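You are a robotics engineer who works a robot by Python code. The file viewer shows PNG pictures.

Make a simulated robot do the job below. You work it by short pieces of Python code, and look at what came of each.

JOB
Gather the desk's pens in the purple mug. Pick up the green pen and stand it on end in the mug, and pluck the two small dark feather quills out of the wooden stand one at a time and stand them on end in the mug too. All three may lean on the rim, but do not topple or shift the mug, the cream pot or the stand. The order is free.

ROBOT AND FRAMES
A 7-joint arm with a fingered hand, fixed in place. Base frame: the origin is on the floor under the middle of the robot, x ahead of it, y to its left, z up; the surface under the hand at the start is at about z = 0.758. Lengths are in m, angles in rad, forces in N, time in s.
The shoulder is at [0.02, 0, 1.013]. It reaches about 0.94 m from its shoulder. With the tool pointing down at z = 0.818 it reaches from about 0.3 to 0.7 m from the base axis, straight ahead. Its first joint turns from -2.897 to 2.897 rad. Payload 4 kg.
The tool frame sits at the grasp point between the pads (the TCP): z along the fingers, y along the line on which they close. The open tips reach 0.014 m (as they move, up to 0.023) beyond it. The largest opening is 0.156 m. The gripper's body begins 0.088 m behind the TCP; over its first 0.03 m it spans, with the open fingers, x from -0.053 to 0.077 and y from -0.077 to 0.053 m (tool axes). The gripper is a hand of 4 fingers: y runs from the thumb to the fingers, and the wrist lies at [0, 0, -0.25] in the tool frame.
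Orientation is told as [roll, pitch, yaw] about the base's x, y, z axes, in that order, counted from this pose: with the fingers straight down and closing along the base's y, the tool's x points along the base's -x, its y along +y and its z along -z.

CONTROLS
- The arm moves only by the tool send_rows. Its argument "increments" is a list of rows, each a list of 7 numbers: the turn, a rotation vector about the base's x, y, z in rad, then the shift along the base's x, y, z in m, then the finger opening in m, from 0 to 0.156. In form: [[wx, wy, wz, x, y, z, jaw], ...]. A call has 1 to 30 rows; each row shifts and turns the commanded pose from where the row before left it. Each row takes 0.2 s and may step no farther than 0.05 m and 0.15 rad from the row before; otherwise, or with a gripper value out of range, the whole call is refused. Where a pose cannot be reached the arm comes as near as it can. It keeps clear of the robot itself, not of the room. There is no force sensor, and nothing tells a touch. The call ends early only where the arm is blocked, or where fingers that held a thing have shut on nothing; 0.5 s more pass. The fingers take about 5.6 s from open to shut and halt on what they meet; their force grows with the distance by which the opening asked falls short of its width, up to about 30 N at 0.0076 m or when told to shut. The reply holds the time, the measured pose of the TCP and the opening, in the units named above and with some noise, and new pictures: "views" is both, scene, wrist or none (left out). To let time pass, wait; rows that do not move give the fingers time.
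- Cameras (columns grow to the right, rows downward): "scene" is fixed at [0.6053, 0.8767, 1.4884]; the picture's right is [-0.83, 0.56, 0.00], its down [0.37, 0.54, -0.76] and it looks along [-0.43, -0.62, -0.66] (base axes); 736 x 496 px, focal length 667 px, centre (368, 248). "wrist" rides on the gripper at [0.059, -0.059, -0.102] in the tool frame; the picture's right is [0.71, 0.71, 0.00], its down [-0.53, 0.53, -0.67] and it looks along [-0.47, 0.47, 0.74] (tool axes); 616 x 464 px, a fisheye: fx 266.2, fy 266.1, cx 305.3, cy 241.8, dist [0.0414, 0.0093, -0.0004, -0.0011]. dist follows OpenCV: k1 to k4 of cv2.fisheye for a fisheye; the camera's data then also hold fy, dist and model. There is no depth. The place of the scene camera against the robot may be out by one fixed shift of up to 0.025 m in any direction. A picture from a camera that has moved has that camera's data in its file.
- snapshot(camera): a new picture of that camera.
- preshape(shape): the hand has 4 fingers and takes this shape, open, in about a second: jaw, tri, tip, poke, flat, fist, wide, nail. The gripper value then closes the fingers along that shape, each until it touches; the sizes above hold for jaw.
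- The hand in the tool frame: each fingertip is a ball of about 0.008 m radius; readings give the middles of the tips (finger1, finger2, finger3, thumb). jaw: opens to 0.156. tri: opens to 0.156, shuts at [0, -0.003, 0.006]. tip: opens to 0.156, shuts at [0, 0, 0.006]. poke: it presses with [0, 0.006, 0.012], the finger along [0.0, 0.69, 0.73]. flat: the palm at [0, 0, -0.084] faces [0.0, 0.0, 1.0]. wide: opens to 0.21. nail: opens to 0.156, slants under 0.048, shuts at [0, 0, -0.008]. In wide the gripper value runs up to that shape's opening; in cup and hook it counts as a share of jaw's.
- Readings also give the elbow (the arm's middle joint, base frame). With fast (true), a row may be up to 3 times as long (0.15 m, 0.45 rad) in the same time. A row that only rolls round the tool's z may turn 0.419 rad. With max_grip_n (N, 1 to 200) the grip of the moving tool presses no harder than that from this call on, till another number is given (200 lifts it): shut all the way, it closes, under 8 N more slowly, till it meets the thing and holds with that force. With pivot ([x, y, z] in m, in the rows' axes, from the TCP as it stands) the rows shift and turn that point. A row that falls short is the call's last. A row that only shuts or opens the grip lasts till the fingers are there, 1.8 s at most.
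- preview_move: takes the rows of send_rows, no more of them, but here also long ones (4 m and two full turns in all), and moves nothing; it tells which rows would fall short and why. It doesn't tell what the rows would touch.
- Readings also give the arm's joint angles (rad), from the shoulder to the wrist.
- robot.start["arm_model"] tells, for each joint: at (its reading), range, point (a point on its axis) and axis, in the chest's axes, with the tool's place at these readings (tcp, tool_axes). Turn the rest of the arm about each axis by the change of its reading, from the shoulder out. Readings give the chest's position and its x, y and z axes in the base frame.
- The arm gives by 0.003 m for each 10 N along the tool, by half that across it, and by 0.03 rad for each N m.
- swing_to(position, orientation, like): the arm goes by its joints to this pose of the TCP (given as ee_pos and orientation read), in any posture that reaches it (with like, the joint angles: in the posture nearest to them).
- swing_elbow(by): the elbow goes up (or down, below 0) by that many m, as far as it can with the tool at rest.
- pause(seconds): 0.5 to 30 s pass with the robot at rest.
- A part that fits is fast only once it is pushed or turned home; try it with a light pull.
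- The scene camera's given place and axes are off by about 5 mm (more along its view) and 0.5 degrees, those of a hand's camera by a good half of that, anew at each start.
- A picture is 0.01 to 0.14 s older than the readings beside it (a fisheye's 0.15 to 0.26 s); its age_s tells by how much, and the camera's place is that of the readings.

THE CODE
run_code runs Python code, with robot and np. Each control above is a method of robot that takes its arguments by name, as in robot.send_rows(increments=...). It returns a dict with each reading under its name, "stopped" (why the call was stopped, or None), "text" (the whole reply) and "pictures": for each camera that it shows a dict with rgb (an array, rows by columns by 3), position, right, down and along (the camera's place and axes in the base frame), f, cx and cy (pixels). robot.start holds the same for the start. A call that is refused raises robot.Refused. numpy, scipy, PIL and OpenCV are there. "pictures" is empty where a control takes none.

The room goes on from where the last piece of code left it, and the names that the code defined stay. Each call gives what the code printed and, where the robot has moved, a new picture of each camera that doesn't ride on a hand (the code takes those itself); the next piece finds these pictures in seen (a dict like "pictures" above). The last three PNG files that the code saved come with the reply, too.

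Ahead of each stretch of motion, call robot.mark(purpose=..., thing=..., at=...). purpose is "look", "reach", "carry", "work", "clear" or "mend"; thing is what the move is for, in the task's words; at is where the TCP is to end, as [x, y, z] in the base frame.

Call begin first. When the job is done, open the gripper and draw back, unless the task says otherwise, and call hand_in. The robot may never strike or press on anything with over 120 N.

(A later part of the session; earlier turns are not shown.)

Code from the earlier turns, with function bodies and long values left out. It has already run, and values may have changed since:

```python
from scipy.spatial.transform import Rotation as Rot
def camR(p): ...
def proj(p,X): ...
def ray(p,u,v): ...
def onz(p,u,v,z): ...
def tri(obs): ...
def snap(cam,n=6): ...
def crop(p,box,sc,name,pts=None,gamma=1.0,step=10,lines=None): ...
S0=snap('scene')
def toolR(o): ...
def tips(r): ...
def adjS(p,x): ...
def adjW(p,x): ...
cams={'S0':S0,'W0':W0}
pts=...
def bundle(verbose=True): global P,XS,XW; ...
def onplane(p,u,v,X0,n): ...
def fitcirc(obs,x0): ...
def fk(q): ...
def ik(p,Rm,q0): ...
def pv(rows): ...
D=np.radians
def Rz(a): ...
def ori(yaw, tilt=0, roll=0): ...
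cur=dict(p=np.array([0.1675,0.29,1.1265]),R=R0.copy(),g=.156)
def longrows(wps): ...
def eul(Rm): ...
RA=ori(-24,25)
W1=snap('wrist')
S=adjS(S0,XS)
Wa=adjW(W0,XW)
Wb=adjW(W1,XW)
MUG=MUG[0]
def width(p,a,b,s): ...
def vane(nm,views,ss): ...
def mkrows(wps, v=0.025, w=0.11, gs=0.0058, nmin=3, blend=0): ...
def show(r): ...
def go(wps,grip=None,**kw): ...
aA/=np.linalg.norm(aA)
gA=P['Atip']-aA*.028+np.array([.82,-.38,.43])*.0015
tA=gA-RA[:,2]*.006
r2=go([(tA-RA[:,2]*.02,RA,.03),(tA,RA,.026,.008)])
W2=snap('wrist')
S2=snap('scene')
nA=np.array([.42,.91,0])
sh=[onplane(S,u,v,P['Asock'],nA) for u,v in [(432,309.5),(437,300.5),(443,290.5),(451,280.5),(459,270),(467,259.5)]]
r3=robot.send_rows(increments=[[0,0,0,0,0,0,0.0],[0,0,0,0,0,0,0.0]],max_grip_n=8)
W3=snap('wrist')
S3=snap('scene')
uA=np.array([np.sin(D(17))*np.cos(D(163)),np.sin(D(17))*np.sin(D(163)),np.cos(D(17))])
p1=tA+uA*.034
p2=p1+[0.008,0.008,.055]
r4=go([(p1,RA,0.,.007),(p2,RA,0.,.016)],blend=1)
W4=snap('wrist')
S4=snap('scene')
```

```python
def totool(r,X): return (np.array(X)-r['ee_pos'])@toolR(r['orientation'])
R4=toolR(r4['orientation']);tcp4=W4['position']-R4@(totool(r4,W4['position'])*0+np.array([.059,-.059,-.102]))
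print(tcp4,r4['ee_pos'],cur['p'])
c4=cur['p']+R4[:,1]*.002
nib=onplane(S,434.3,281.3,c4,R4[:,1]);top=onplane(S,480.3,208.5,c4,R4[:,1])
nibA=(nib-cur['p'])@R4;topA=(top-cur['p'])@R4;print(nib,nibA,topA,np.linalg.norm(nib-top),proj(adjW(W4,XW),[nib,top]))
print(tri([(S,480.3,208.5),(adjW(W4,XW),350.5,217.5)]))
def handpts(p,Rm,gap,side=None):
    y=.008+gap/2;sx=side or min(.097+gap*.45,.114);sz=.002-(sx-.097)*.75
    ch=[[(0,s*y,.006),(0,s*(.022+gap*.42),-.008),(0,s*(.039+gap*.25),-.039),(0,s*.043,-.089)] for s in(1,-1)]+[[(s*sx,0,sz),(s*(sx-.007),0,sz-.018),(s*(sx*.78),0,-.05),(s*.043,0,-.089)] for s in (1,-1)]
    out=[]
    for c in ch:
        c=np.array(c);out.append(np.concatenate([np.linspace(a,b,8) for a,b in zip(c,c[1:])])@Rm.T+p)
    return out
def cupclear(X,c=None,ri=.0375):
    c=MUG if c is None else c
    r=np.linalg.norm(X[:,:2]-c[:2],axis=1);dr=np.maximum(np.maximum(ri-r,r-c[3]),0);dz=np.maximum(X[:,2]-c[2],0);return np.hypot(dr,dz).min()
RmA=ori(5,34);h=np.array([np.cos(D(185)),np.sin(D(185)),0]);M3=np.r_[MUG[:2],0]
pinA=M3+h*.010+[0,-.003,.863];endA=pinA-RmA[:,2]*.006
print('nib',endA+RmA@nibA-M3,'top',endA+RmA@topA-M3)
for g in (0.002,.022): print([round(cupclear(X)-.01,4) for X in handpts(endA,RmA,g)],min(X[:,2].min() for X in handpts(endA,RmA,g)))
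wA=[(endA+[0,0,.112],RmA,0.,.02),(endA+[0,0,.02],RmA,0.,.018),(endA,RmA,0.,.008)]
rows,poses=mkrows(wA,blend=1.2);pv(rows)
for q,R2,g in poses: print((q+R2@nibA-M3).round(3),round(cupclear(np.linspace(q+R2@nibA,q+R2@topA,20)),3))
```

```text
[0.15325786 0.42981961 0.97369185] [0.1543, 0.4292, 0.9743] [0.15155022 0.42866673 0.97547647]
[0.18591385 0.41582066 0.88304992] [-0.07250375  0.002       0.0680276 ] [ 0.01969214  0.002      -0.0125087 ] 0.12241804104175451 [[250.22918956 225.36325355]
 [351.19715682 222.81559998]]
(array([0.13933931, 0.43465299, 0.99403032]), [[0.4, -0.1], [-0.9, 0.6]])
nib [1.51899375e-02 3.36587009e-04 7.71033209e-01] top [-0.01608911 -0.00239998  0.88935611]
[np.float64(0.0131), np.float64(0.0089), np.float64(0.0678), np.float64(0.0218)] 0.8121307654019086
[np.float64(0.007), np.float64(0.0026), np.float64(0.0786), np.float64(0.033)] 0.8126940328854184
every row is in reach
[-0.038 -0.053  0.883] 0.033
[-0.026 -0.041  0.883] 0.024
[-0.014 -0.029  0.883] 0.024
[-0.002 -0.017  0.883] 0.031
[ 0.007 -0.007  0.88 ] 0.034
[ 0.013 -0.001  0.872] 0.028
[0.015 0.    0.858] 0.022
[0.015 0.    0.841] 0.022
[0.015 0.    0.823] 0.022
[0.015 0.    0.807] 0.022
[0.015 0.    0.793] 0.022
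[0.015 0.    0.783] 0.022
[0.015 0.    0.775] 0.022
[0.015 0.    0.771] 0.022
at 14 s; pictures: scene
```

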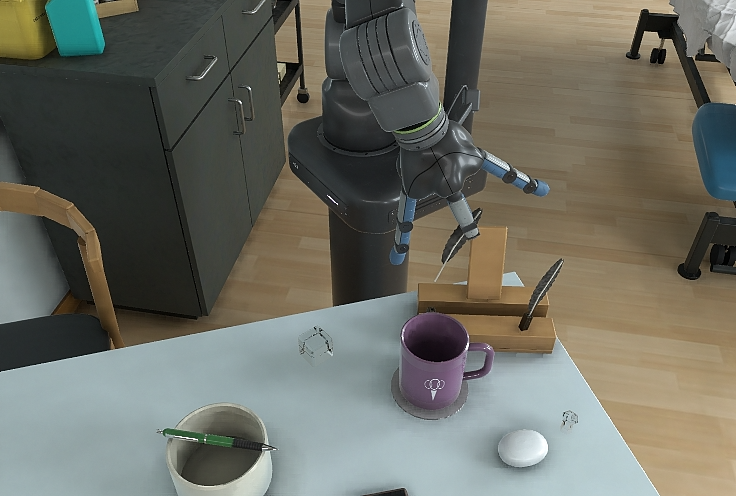

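```python
RmA=ori(8,36);h=np.array([np.cos(D(188)),np.sin(D(188)),0])
pinA=M3+h*.011+[0,-.001,.862];endA=pinA-RmA[:,2]*.006
print('nib',endA+RmA@nibA-M3)
for g in (0.002,.018): print([round(cupclear(X)-.01,4) for X in handpts(endA,RmA,g)])
robot.mark(purpose='carry',thing='first quill',at=endA.tolist())
r5=go([(endA+[0,0,.113],RmA,0.,.02),(endA+[0,0,.02],RmA,0.,.018),(endA,RmA,0.,.008)],blend=1.2)
W5=snap('wrist');S5=snap('scene')
crop(W5,(140,60,480,340),4,'a.png',gamma=.55,step=20)
crop(S5,(340,250,520,425),6,'b.png',gamma=.7)
```

```text
nib [0.01081053 0.00253898 0.76920199]
[np.float64(0.0107), np.float64(0.0092), np.float64(0.0684), np.float64(0.019)]
[np.float64(0.0059), np.float64(0.0045), np.float64(0.077), np.float64(0.028)]
{'stopped': None, 'clock': 17.3, 'ee_pos': [0.2221, 0.4726, 0.8673], 'orientation': [0.005, 0.631, 0.142], 'finger_gap': 0.0018, 'fingertips': [[0.0962, 0.0001, 0.0033], [0.0001, 0.0096, 0.0064], [-0.0958, 0.0002, 0.0029], [-0.0006, -0.0058, 0.0052]], 'joint angles': [-1.066, 0.831, -0.183, 1.237, -2.583, -1.583, 2.201], 'elbow': [0.1525, 0.2275, 1.2046]}
err [-0.0011  0.0002  0.0004]
at 17 s; pictures: scene, a.png, b.png
```

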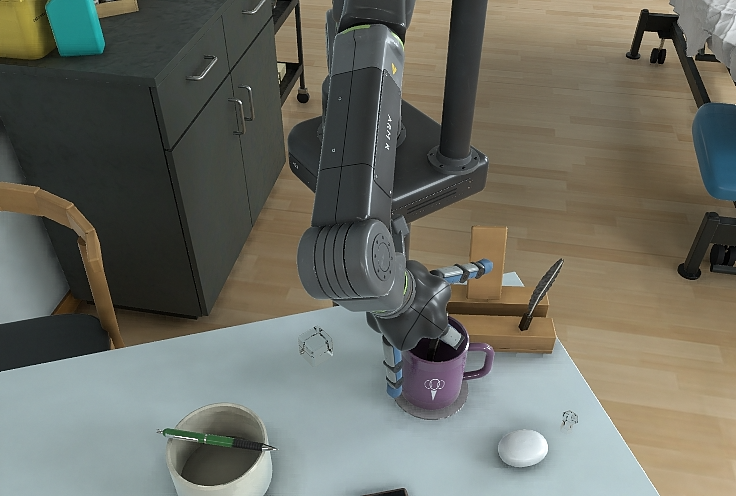

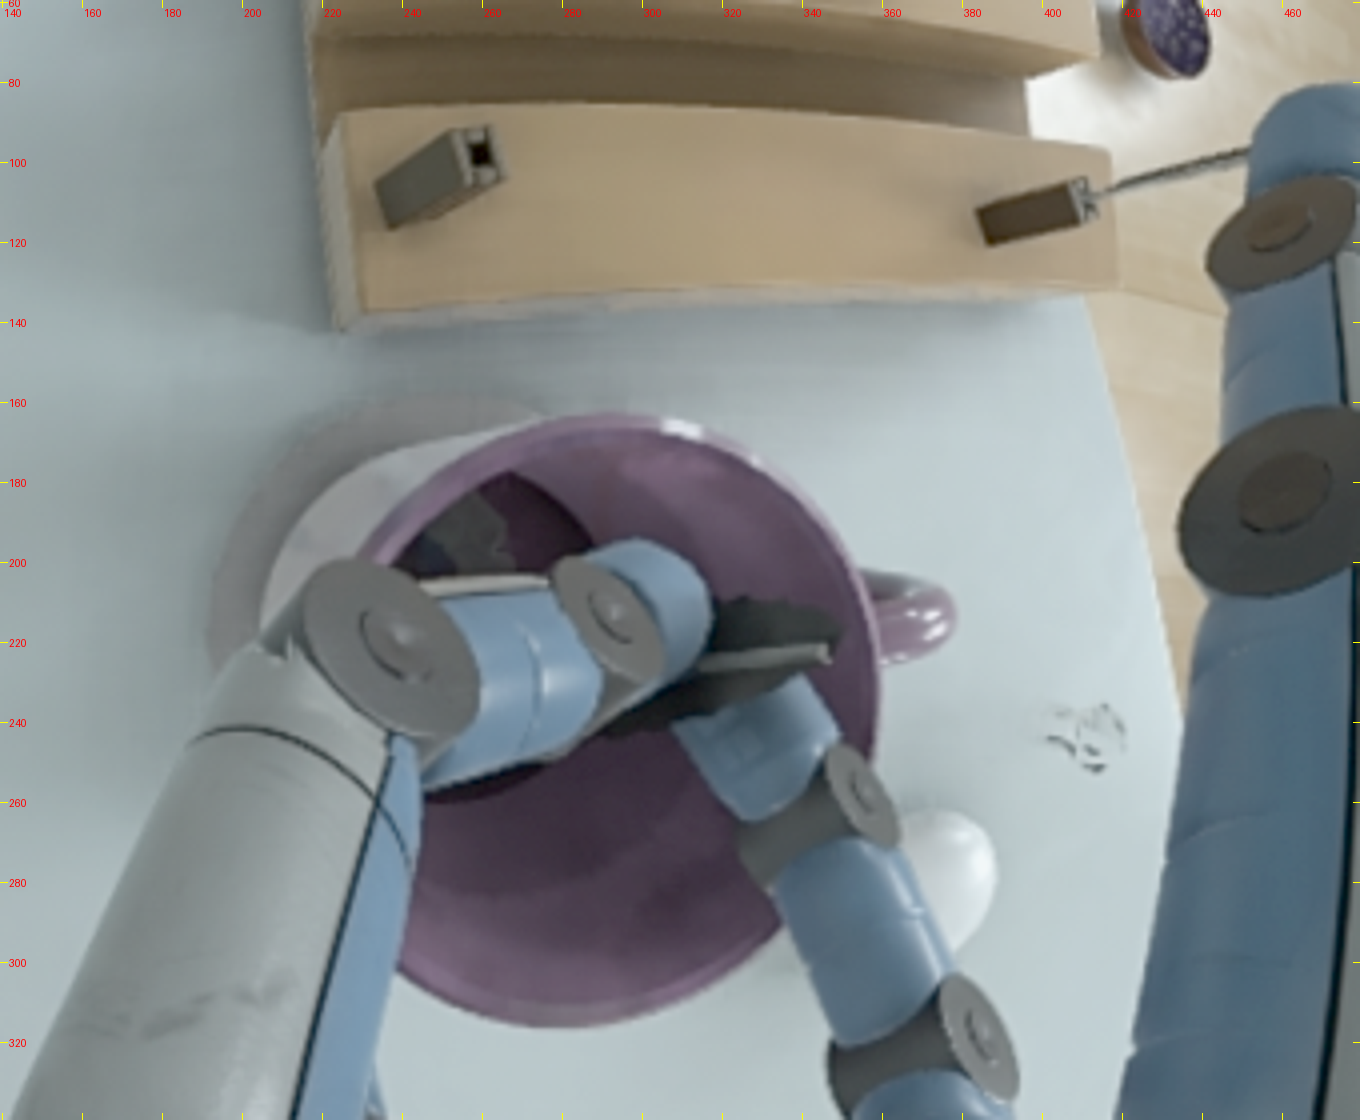

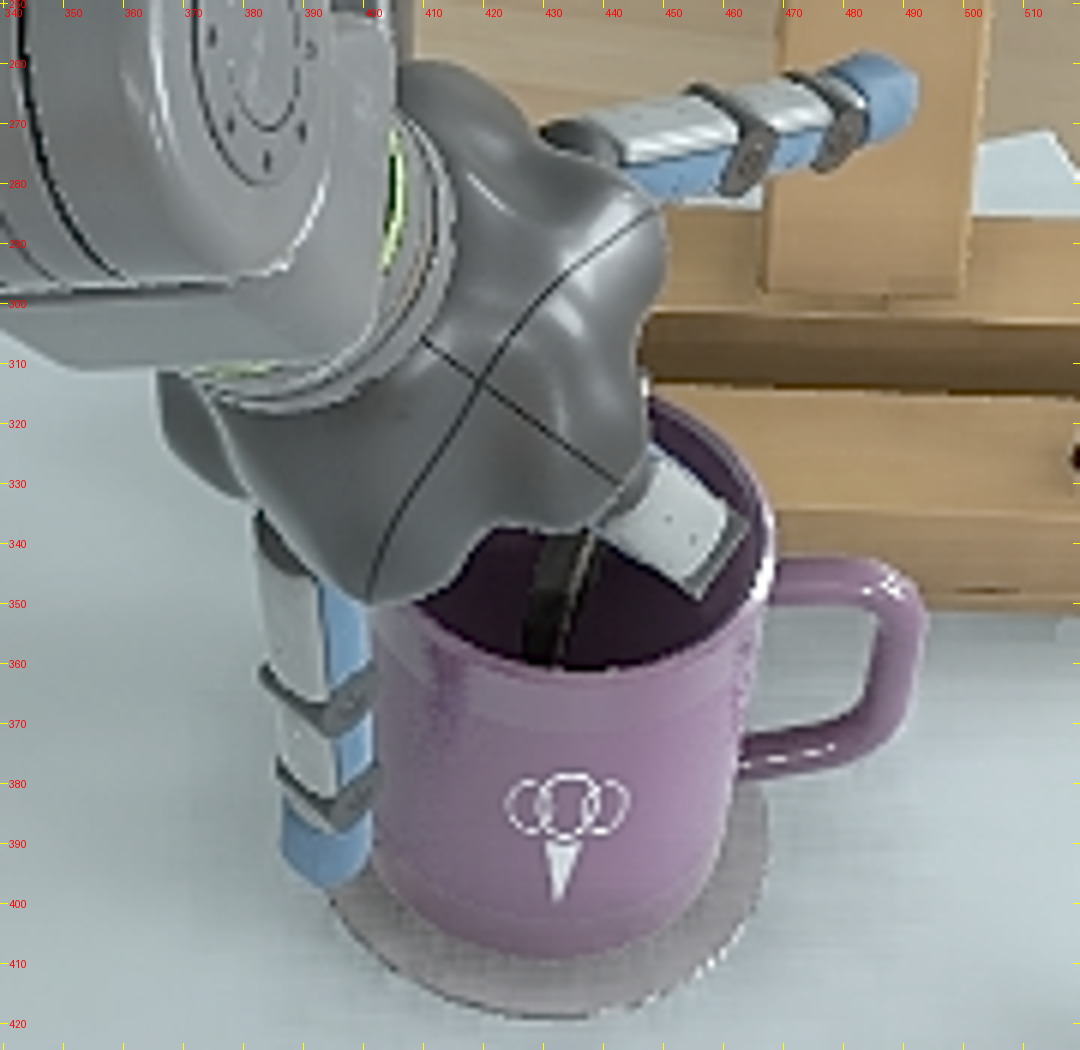

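```python
cams.update(W2=W2,W4=W4,W5=W5)
pts['Btip']['W4']=(406,91.5);pts['Bsock'].update(W2=(392,128.7),W4=(337.5,125.5),W5=(411.3,109));pts['Asock']['W5']=(259.7,98);pts['Atip']['W2']=(350,213.5)
pts['st3'].update(W4=(215.3,191.7),W5=(225.3,87.7));pts['st5'].update(W4=(344.3,94),W5=(417,96));pts['st4']['W5']=(419,130);pts['st7'].update(W5=(230.5,136),W2=(255,244.5))
bundle();S=adjS(S0,XS)
aB=P['Btip']-P['Bsock'];aB/=np.linalg.norm(aB)
nB=np.cross(aB,adjW(W5,XW)['position']-P['Bsock']);nB/=np.linalg.norm(nB);print('nB',nB,np.degrees(np.arctan2(nB[1],nB[0]))-90,aB)
gB=P['Btip']-aB*.026+np.array([.92,-.2,.34])*.0015
for yw,t in ((-15,25),(-15,30),(-15,35),(-15,40)):
    RB=ori(yw,t);tB=gB-RB[:,2]*.006
    rows,poses=mkrows([(endA+[0,0,.055],RmA,.026),(tB-RB[:,2]*.04,RB,.028),(tB,RB,.028,.01)],blend=1);print(yw,t,len(rows));pv(rows)
    print([round(cupclear(X)-.01,4) for X in handpts(tB,RB,.028)],handpts(tB,RB,.028)[3][0])
```

```text
XS [ 0.0064  0.0052 -0.0039  0.0038  0.0029 -0.0004] XW [-0.0034 -0.0006 -0.0011  0.0005  0.0028 -0.0012]
corner [-0.0237  0.3731  0.7579] {'S0': [0.2, -0.1], 'W0': [-0.3, 0.0]}
ptip [0.4612 0.4925 0.838 ] {'S0': [-0.0, -0.0], 'W0': [0.0, -0.0]}
pbut [0.5633 0.3954 0.8386] {'S0': [-0.0, -0.0], 'W0': [0.1, -0.0]}
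pring [0.5219 0.4354 0.8384] {'S0': [-0.1, -0.0], 'W0': [0.1, -0.0]}
pgb [0.4987 0.457  0.8381] {'S0': [0.1, 0.0], 'W0': [-0.2, 0.1]}
Atip [0.1373 0.4248 0.9064] {'S0': [1.3, 0.2], 'W0': [-0.8, 0.1], 'W1': [-0.3, -0.6], 'W2': [0.0, 0.2]}
Asock [0.1771 0.4073 0.8163] {'S0': [0.3, 0.6], 'W0': [0.4, 0.1], 'W1': [0.6, 0.5], 'W5': [-0.4, -0.7]}
Bsock [0.0753 0.4898 0.8191] {'S0': [0.0, -0.3], 'W0': [0.0, 0.1], 'W1': [-0.8, 0.0], 'W2': [0.6, 0.2], 'W4': [0.7, -0.4], 'W5': [-0.9, -0.1]}
Bbase [0.0787 0.489  0.7957] {'S0': [0.3, -0.1], 'W0': [0.0, 0.2], 'W1': [-0.4, 0.0]}
st1 [0.1429 0.3343 0.7917] {'S0': [0.2, -0.0], 'W0': [-0.2, 0.0]}
st2 [0.1669 0.3645 0.7936] {'S0': [-0.1, 0.0], 'W0': [0.2, -0.0]}
st3 [0.1818 0.3845 0.793 ] {'S0': [-0.1, 0.6], 'W0': [-0.2, 0.4], 'W1': [0.7, 0.9], 'W4': [0.1, -0.8], 'W5': [-0.3, -0.7]}
phone [0.3482 0.5782 0.7674] {'S0': [-0.0, -0.0], 'W0': [0.1, -0.0]}
mug [0.23   0.4746 0.8577] {'S0': [0.0, -0.0], 'W0': [0.2, -0.3], 'W1': [-0.0, 0.2]}
Btip [0.043  0.4971 0.9115] {'S0': [-0.1, 0.1], 'W1': [-0.1, 0.1], 'W4': [0.1, -0.1]}
st4 [0.053  0.5253 0.7923] {'S0': [-0.1, -0.2], 'W1': [0.5, -0.3], 'W5': [-0.4, 0.2]}
st5 [0.0318 0.4967 0.7933] {'S0': [-0.8, -0.2], 'W1': [0.2, 0.1], 'W4': [1.1, -0.7], 'W5': [-0.6, 0.2]}
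st7 [0.2027 0.4144 0.7928] {'W0': [0.1, -0.9], 'W1': [-0.4, 0.6], 'W5': [1.3, 0.2], 'W2': [-0.7, 0.2]}
S0 [-0.3 -0.8]
S0 [0.4 0.1]
S0 [ 0.4 -0.3]
S0 [ 0.1 -0. ]
W0 [0.4 0.3]
W0 [-0.5  0.1]
S0 [-0.6  0.9]
S0 [-0.7 -0.4]
S0 [-0.7  0.2]
nB [0.36719538 0.92852047 0.05492986] -21.57695801778347 [-0.32932324  0.07455104  0.94126954]
-15 25 16
every row is in reach
[np.float64(0.1248), np.float64(0.1343), np.float64(0.1796), np.float64(0.0243)] [0.15438744 0.46766417 0.85338391]
-15 30 16
every row is in reach
[np.float64(0.1219), np.float64(0.1336), np.float64(0.1729), np.float64(0.0253)] [0.15112824 0.46853746 0.84436107]
-15 35 16
every row is in reach
[np.float64(0.1177), np.float64(0.1305), np.float64(0.1659), np.float64(0.0275)] [0.14712186 0.46961097 0.83566665]
-15 40 16
every row is in reach
[np.float64(0.1124), np.float64(0.1252), np.float64(0.1585), np.float64(0.0292)] [0.14239877 0.47087652 0.8273668 ]
at 17 s; pictures: scene
```

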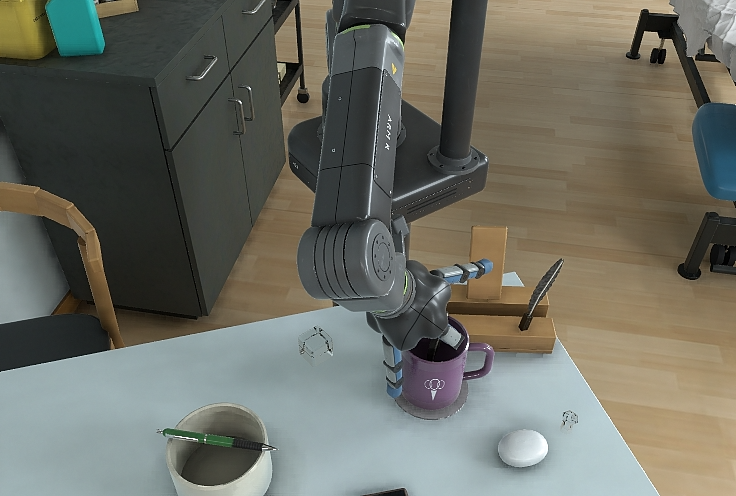

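```python
up=endA+[0,0,.095]
robot.mark(purpose='clear',thing='first quill',at=up.tolist())
r=robot.send_rows(increments=[[0,0,0,0,0,0,.018]]);cur['g']=.018;show(r)
r6=go([(endA+[.002,0,.03],RmA,.026,.012),(up,ori(2,32),.028,.022)])
W6=snap('wrist');S6=snap('scene')
crop(W6,(140,60,480,340),4,'a.png',gamma=.55,step=20)
crop(S6,(360,250,540,425),6,'b.png',gamma=.6)
```

```text
{'stopped': None, 'clock': 18.8, 'ee_pos': [0.2222, 0.4726, 0.8669], 'orientation': [0.004, 0.629, 0.142], 'finger_gap': 0.019, 'fingertips': [[0.113, 0.0003, -0.0105], [0.0006, 0.0167, 0.006], [-0.113, 0.0003, -0.0106], [0.0003, -0.0161, 0.0057]], 'joint angles': [-1.066, 0.831, -0.183, 1.237, -2.583, -1.583, 2.201], 'elbow': [0.1525, 0.2275, 1.2046]}
{'stopped': None, 'clock': 20.7, 'ee_pos': [0.2239, 0.4726, 0.9626], 'orientation': [0.0, 0.559, 0.035], 'finger_gap': 0.0284, 'fingertips': [[0.1137, -0.0002, -0.0113], [0.0001, 0.0211, 0.006], [-0.1143, -0.0005, -0.0116], [0.0005, -0.0216, 0.0055]], 'joint angles': [-1.108, 0.653, -0.237, 1.246, -2.585, -1.649, 2.361], 'elbow': [0.1279, 0.1993, 1.2512]}
err [0.0007 0.0002 0.0007]
at 21 s; pictures: scene, a.png, b.png
```

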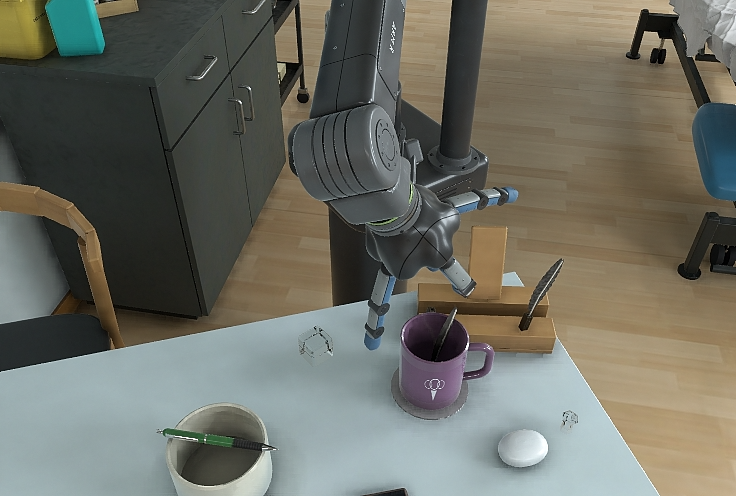

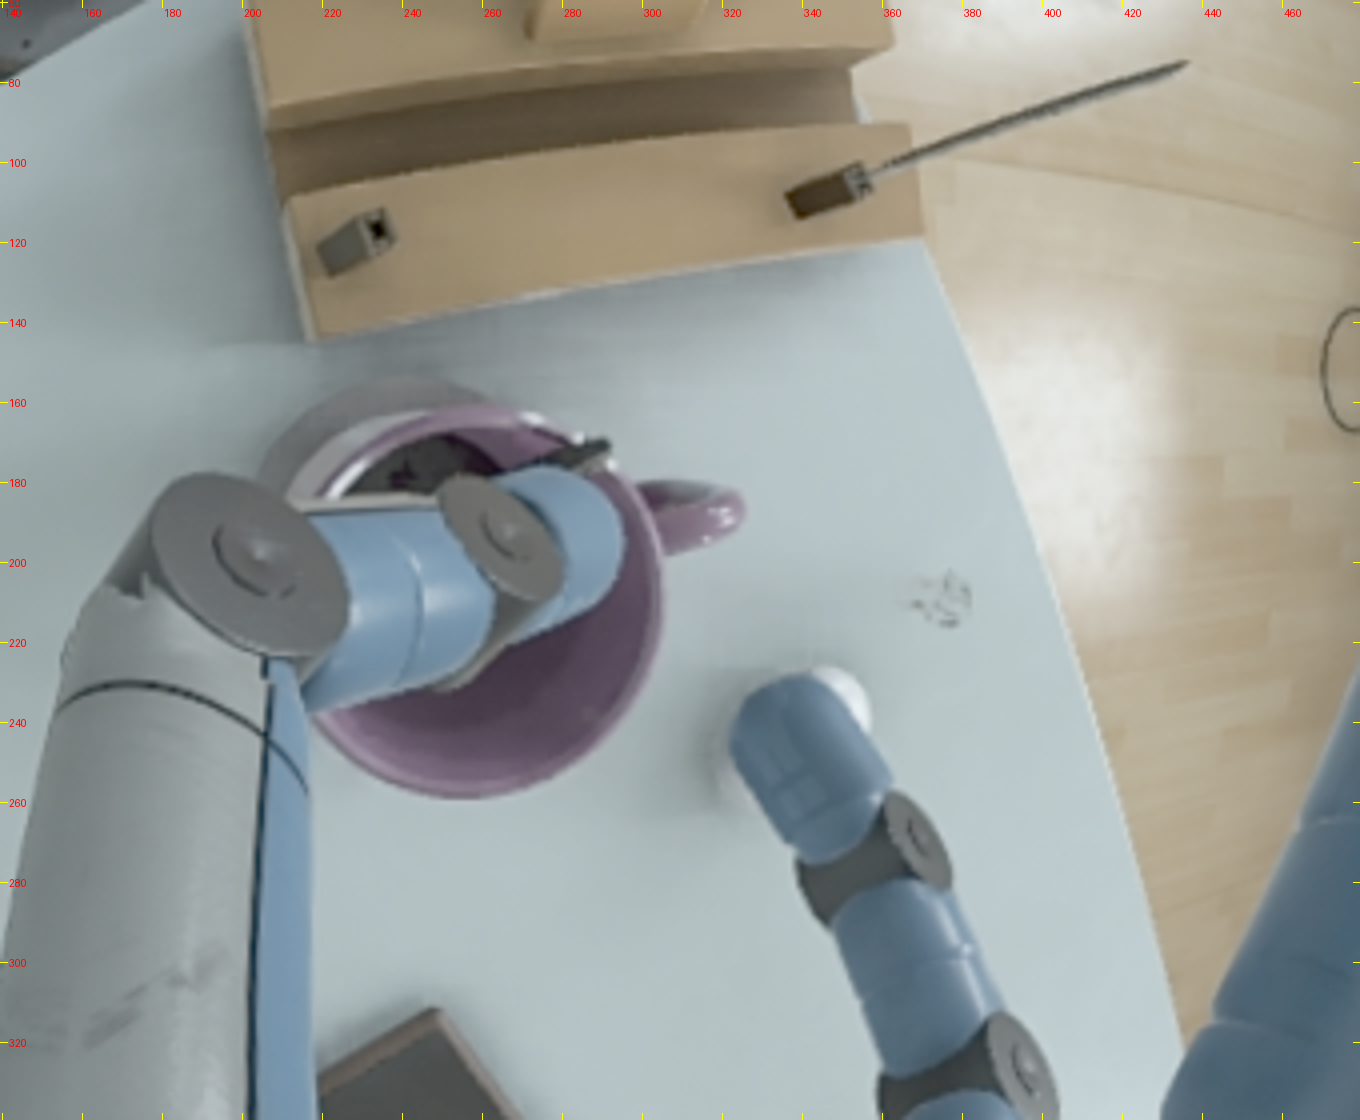

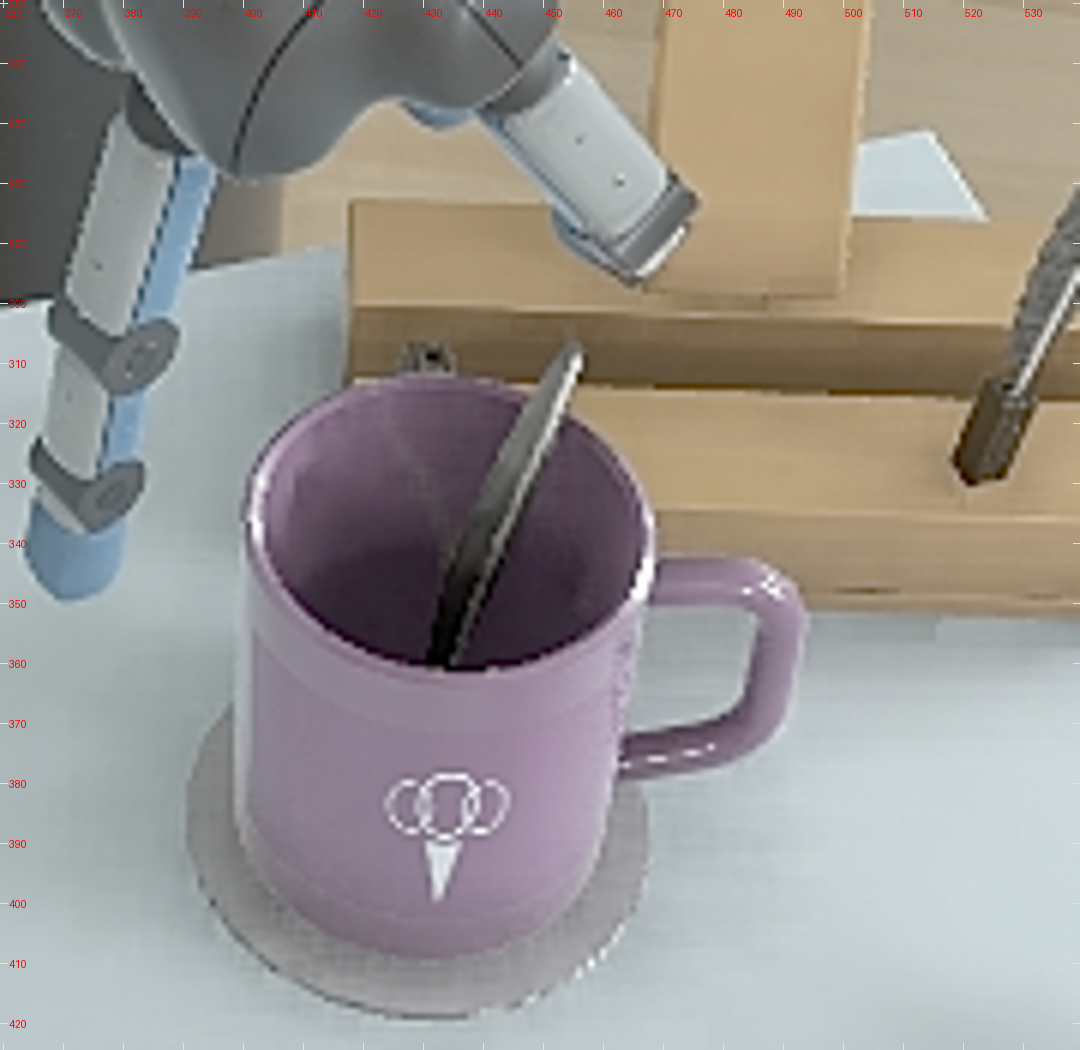

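```python
Wc=adjW(W6,XW)
Atop,e=tri([(S,455.5,306.5),(Wc,292,170.5)]);print('Atop',Atop,e,Atop-M3)
print(tri([(S,562,258.3),(Wc,436.7,74.8),(adjW(W4,XW),406,91.5),(adjW(W1,XW),422,64.2)]))
n6=np.cross(aB,Wc['position']-P['Bsock']);print(np.degrees(np.arctan2(n6[1],n6[0]))-90)
RB=ori(-20,28);gB=P['Btip']-aB*.027+np.array([.92,-.3,.34])*.001;tB=gB-RB[:,2]*.006
wB=[(tB+[.008,-.003,.062],RB,.028,.025),(tB+[.003,-.001,.018],RB,.028,.015),(tB,RB,.028,.008)]
rows,poses=mkrows(wB,blend=1);pv(rows)
Bl=np.linspace(P['Bsock'],P['Btip'],20);post=np.linspace([.085,.371,.9],[.046,.40,.9],8)
cl=[]
for q,R2,g in poses:
    H=np.concatenate(handpts(q,R2,g,.114));dm=lambda Y:np.linalg.norm(H[:,None]-np.atleast_2d(Y)[None],axis=2).min()-.01
    cl.append([cupclear(H)-.01,dm(Atop),dm(Bl),dm(post)])
cl=np.array(cl);print(cl.min(0).round(3))
if cl.min()>.007:
    robot.mark(purpose='reach',thing='second quill',at=tB.tolist())
    r7=go(wB,blend=1)
    if r7:
        W7=snap('wrist');S7=snap('scene')
        crop(W7,(170,100,450,330),4,'a.png',gamma=.7,step=20,pts=proj(adjW(W7,XW),[P['Btip'],P['Bsock'],gB]+list(tips(r7))))
        crop(S7,(420,170,630,380),5,'b.png',gamma=.7,pts=proj(S,list(tips(r7))+[gB]))
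```

```text
Atop [0.19330564 0.46778257 0.88483256] [[-0.0, 0.0], [0.0, -0.0]] [-0.03729436 -0.00661743  0.88483256]
(array([0.04316738, 0.49770734, 0.91192471]), [[0.2, 0.1], [-1.5, -1.4], [1.0, 0.4], [0.6, 0.5]])
-21.920099788378252
every row is in reach
[0.024 0.017 0.012 0.043]
{'stopped': None, 'clock': 23.8, 'ee_pos': [0.0549, 0.4948, 0.8923], 'orientation': [-0.001, 0.493, -0.347], 'finger_gap': 0.0284, 'fingertips': [[0.1137, -0.0002, -0.0113], [0.0001, 0.0211, 0.006], [-0.1143, -0.0005, -0.0116], [0.0005, -0.0216, 0.0055]], 'joint angles': [-1.429, 0.407, -0.201, 1.803, -2.464, -1.04, 2.78], 'elbow': [0.0502, 0.1611, 1.3008]}
err [-0.0006  0.001   0.0006]
at 24 s; pictures: scene, a.png, b.png
```

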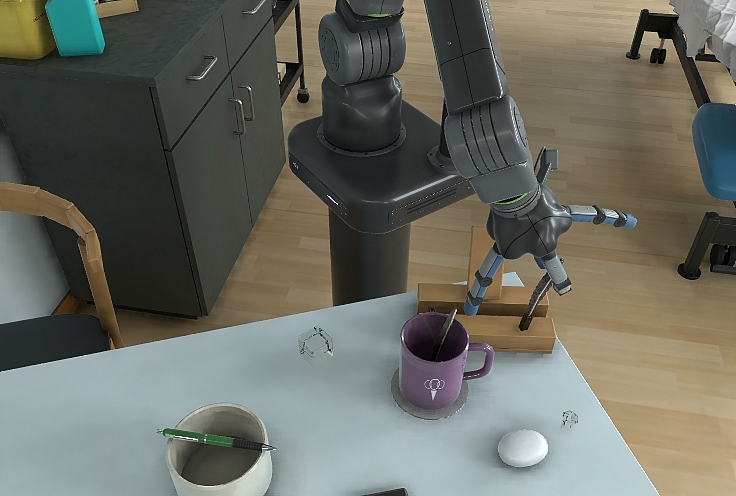

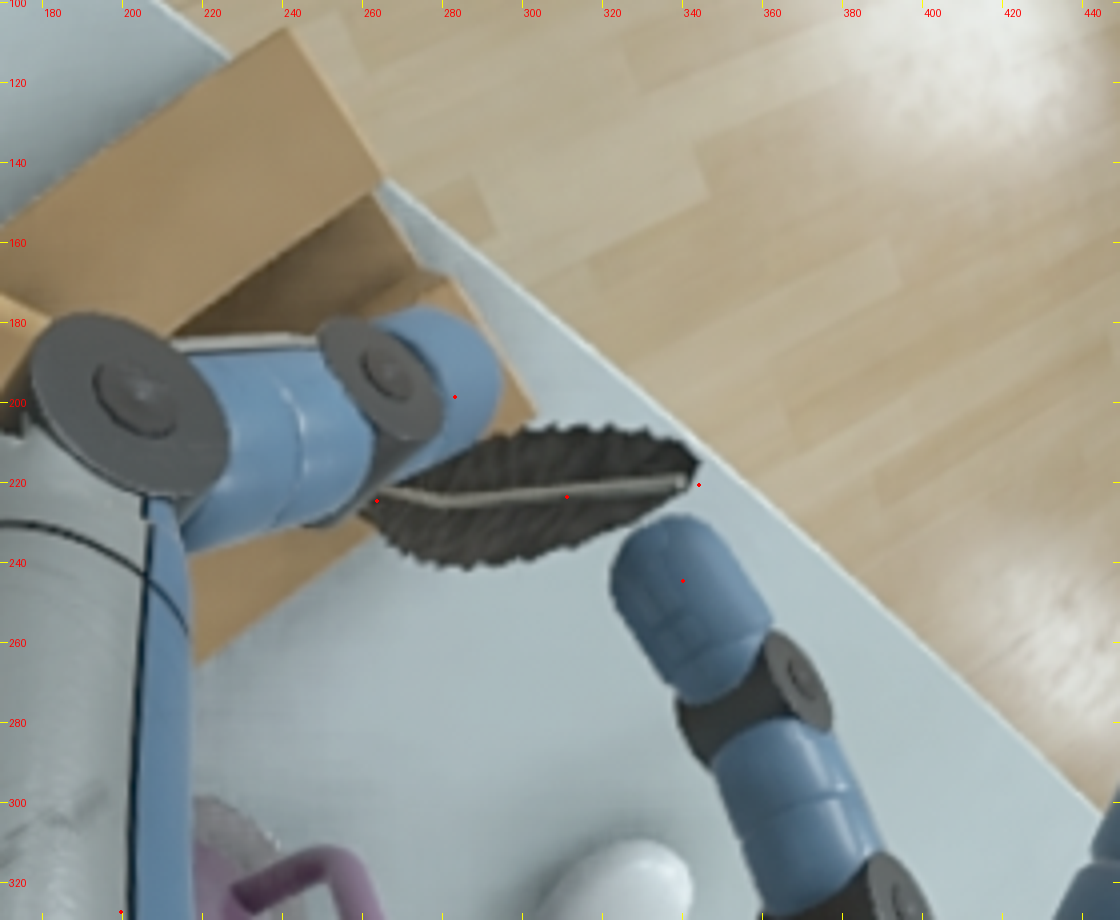

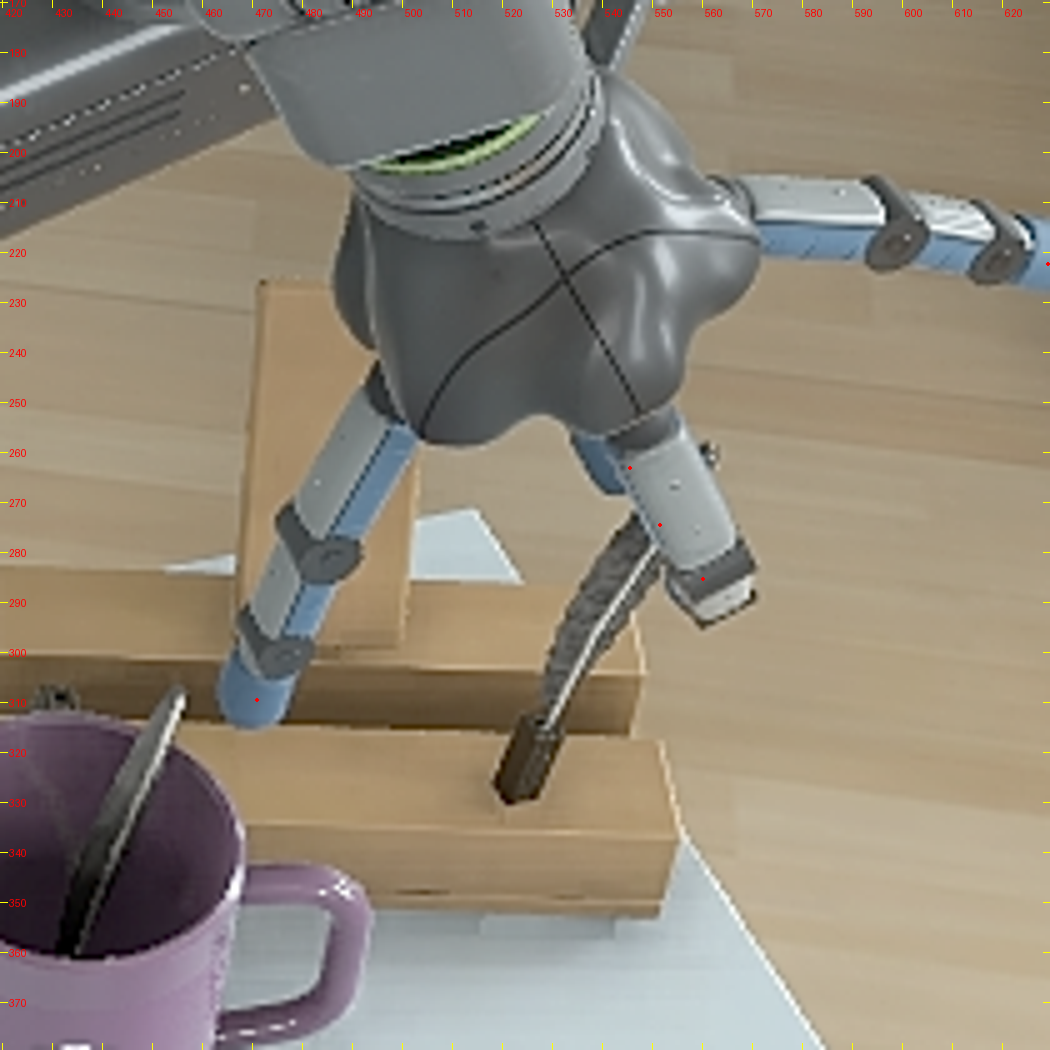

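```python
r=robot.send_rows(increments=[[0,0,0,0,0,0,0.0],[0,0,0,0,0,0,0.0]],max_grip_n=8);cur['g']=0.;show(r)
uB=np.array([np.sin(D(11))*np.cos(D(168)),np.sin(D(11))*np.sin(D(168)),np.cos(D(11))])
p1=tB+uB*.034;p2=p1+[0.012,0.0,.058]
robot.mark(purpose='carry',thing='second quill',at=[0.226,0.48,0.87])
r8=go([(p1,RB,0.,.007),(p2,RB,0.,.016)],blend=1)
W8=snap('wrist');S8=snap('scene')
crop(W8,(120,60,520,400),3,'a.png',gamma=.7,step=20)
crop(S8,(480,180,620,340),7,'b.png',gamma=.7)
```

```text
{'stopped': None, 'clock': 25.8, 'ee_pos': [0.0549, 0.495, 0.8924], 'orientation': [0.001, 0.491, -0.347], 'finger_gap': 0.0016, 'fingertips': [[0.1068, -0.0008, -0.0049], [0.0002, 0.0078, 0.0057], [-0.1073, 0.0, -0.0052], [0.0002, -0.0078, 0.0066]], 'joint angles': [-1.429, 0.407, -0.201, 1.803, -2.466, -1.04, 2.78], 'elbow': [0.0502, 0.1611, 1.3008]}
{'stopped': None, 'clock': 28.4, 'ee_pos': [0.0617, 0.4979, 0.983], 'orientation': [0.001, 0.491, -0.347], 'finger_gap': 0.0013, 'fingertips': [[0.0908, 0.0, 0.0045], [0.0002, 0.0078, 0.0057], [-0.0916, -0.0005, 0.005], [0.0002, -0.0078, 0.0066]], 'joint angles': [-1.438, 0.309, -0.229, 1.674, -2.545, -1.232, 2.915], 'elbow': [0.0474, 0.1304, 1.3146]}
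err [ 0.0006  0.0027 -0.0001]
at 28 s; pictures: scene, a.png, b.png
```

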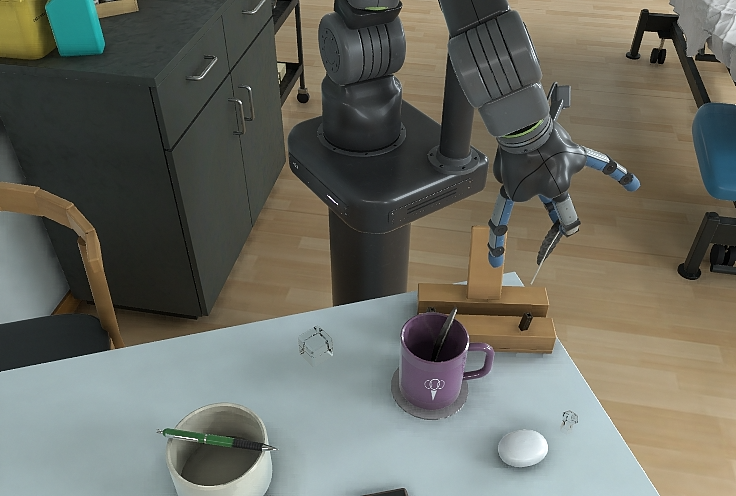

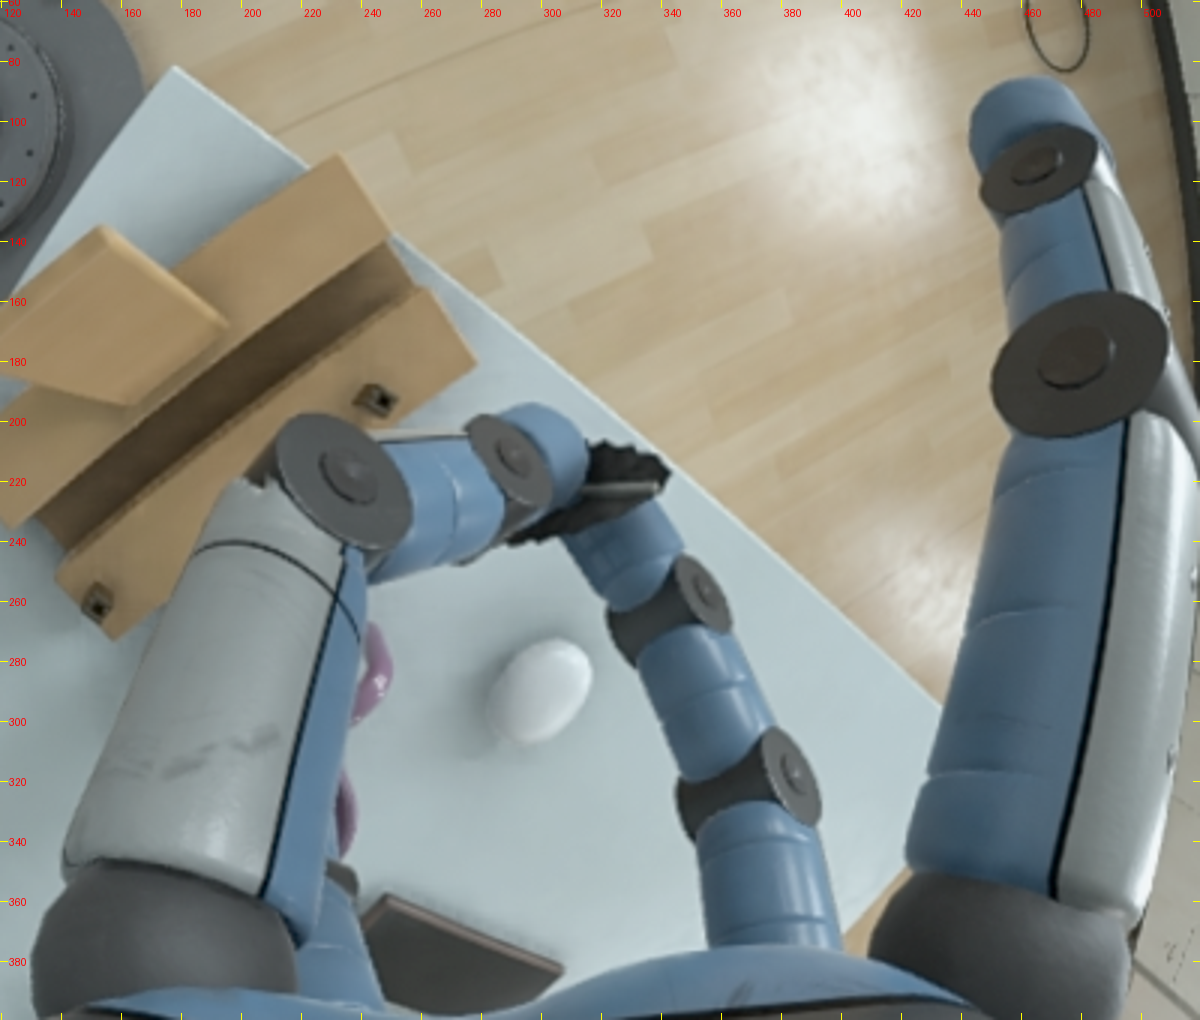

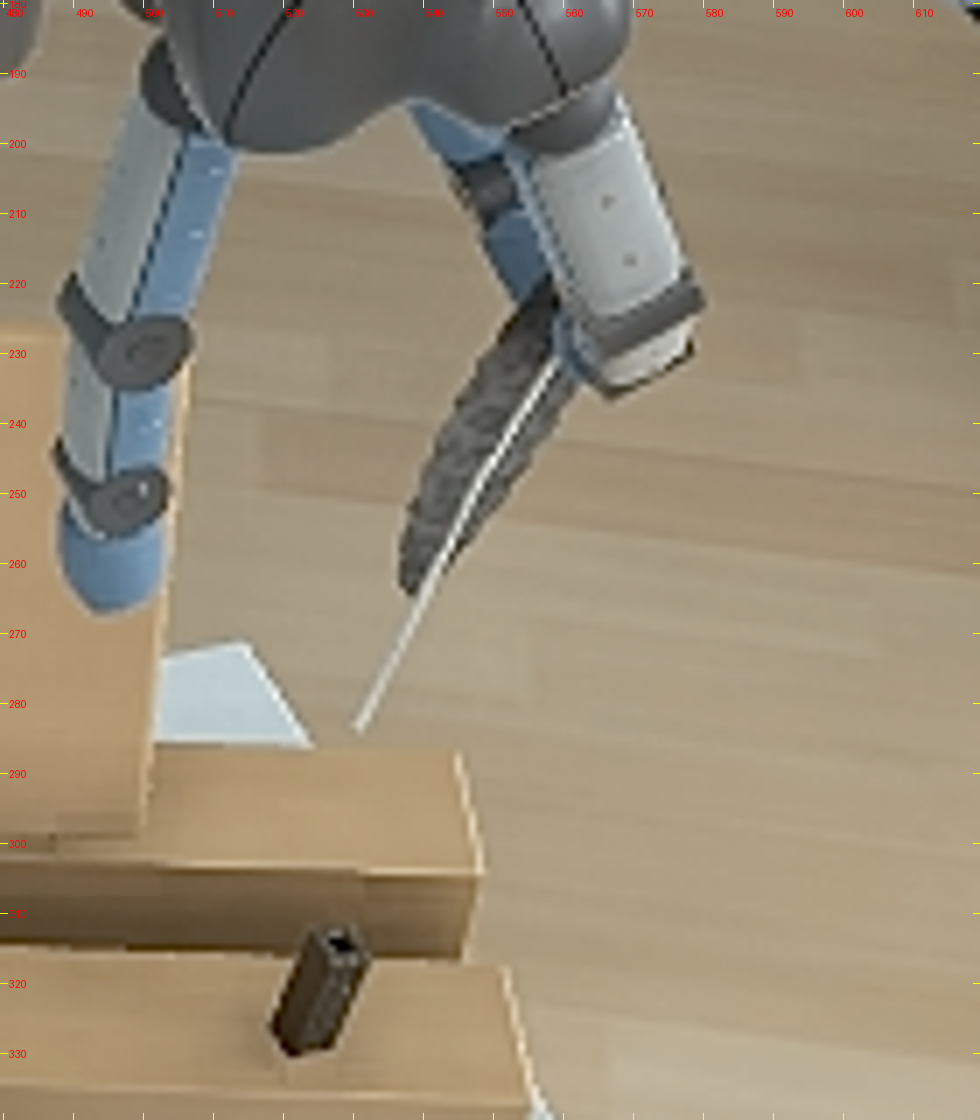

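```python
R8=toolR(r8['orientation']);c8=W8['position']-R8@np.array([.059,-.059,-.102]);print(c8,cur['p'])
c8=(c8+cur['p'])/2
nib=onplane(S,530.8,284,c8,R8[:,1]);top=onplane(adjW(W8,XW),342.5,217.5,c8,R8[:,1])
nibB=(nib-c8)@R8;topB=(top-c8)@R8;print(nib,nibB,topB,np.linalg.norm(nib-top))
# first quill as it stands
Amid=[onplane(S,u,v,Atop,[-.19,1,0]) for u,v in[(435,359),(440,344),(447,328)]];print([ (a-M3).round(4) for a in Amid])
Anib=M3+[.011,.0025,.767]
def quillpts(nib,top,w):
    out=[]
    for s in np.linspace(0,1,25):
        hw=0 if s<.25 else .0115*np.sin(np.pi*((s-.25)/.76)**.8)**.7
        c=nib+(top-nib)*s+w*.004*np.sin(np.pi*s)
        out+= [c,c+w*hw,c-w*hw]
    return np.array(out)
QA=quillpts(Anib,Atop,np.array([.88,.3,.38]))
def mind(A,B): return np.linalg.norm(A[:,None]-B[None],axis=2).min()
for yw,t,off in ((-8,36,[.003,.012,.866]),(-12,36,[.004,.012,.866]),(-15,36,[.004,.013,.868]),(-20,36,[.005,.014,.869])):
    RmB=ori(yw,t);endB=M3+off-RmB[:,2]*.006
    nb,tp=endB+RmB@nibB,endB+RmB@topB;wv=np.cross(RmB[:,1],tp-nb);wv/=np.linalg.norm(wv)
    QB=quillpts(nb,tp,wv)
    print(yw,'nib',(nb-M3).round(4),'top',(tp-M3).round(4),'B-A',round(min(mind(QB+[0,0,dz],QA) for dz in np.arange(0,.12,.005)),4))
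    for g,sd in ((0.002,.086),(.015,.1)): print('  ',[float(round(cupclear(X)-.01,4)) for X in handpts(endB,RmB,g,sd)],[float(round(mind(X,QA)-.009,4)) for X in handpts(endB,RmB,g,sd)[:2]])
```

```text
[0.0628269 0.4979313 0.9822832] [0.06112074 0.49515506 0.98307477]
[0.08340004 0.48887877 0.88092403] [-6.80456093e-02  8.48978863e-17  7.90043756e-02] [ 1.88771662e-02  1.53187887e-17 -8.89978953e-03] 0.12362326289669671
[array([-6.800e-03, -8.000e-04,  8.101e-01]), array([-0.0139, -0.0022,  0.8336]), array([-0.0249, -0.0043,  0.8551])]
-8 nib [0.015  0.0103 0.7669] top [-0.0035  0.0129  0.8891] B-A 0.0088
   [0.005, 0.0191, 0.0514, 0.0177] [0.019, 0.0079]
   [0.0012, 0.0159, 0.0685, 0.035] [0.0244, 0.0073]
-12 nib [0.0159 0.0095 0.7669] top [-0.0024  0.0134  0.8891] B-A 0.0085
   [0.0048, 0.0191, 0.0513, 0.0178] [0.0198, 0.0082]
   [0.001, 0.016, 0.0685, 0.0351] [0.0252, 0.0072]
-15 nib [0.0157 0.0099 0.7689] top [-0.0023  0.0147  0.8911] B-A 0.009
   [0.0059, 0.0216, 0.0536, 0.0171] [0.0215, 0.0094]
   [0.0019, 0.0184, 0.0708, 0.0344] [0.0271, 0.0073]
-20 nib [0.0164 0.0098 0.7699] top [-0.0011  0.0162  0.8921] B-A 0.0096
   [0.0059, 0.023, 0.0549, 0.0168] [0.0234, 0.0104]
   [0.0018, 0.0201, 0.072, 0.034] [0.0291, 0.0075]
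at 28 s; pictures: none, as the robot has not moved
```

```python
RmB=ori(-12,34.5);endB=M3+[.003,.0115,.8685]-RmB[:,2]*.006
print(endB+RmB@nibB-M3)
robot.mark(purpose='carry',thing='second quill',at=endB.tolist())
r9=go([(endB+[0,0,.125],RmB,0.,.025),(endB+[0,0,.02],RmB,0.,.018),(endB,RmB,0.,.008)],blend=1.0)
W9=snap('wrist');S9=snap('scene')
th=np.linspace(0,2*np.pi,37);rim=np.c_[MUG[0]+MUG[3]*np.cos(th),MUG[1]+MUG[3]*np.sin(th),th*0+MUG[2]]
crop(W9,(140,100,440,340),4,'a.png',gamma=.55,step=20,pts=proj(adjW(W9,XW),rim))
crop(S9,(340,250,520,425),6,'b.png',gamma=.6)
```

```text
[0.01740619 0.00843787 0.76979372]
{'stopped': None, 'clock': 32.2, 'ee_pos': [0.2377, 0.4854, 0.8713], 'orientation': [-0.001, 0.6, -0.212], 'finger_gap': 0.0015, 'fingertips': [[0.0908, 0.0, 0.0045], [0.0002, 0.0078, 0.0057], [-0.0916, -0.0005, 0.005], [0.0002, -0.0078, 0.0066]], 'joint angles': [-1.087, 0.749, -0.271, 1.368, -2.433, -1.429, 2.395], 'elbow': [0.1455, 0.2161, 1.2282]}
err [ 0.0008  0.0002 -0.0021]
at 32 s; pictures: scene, a.png, b.png
```

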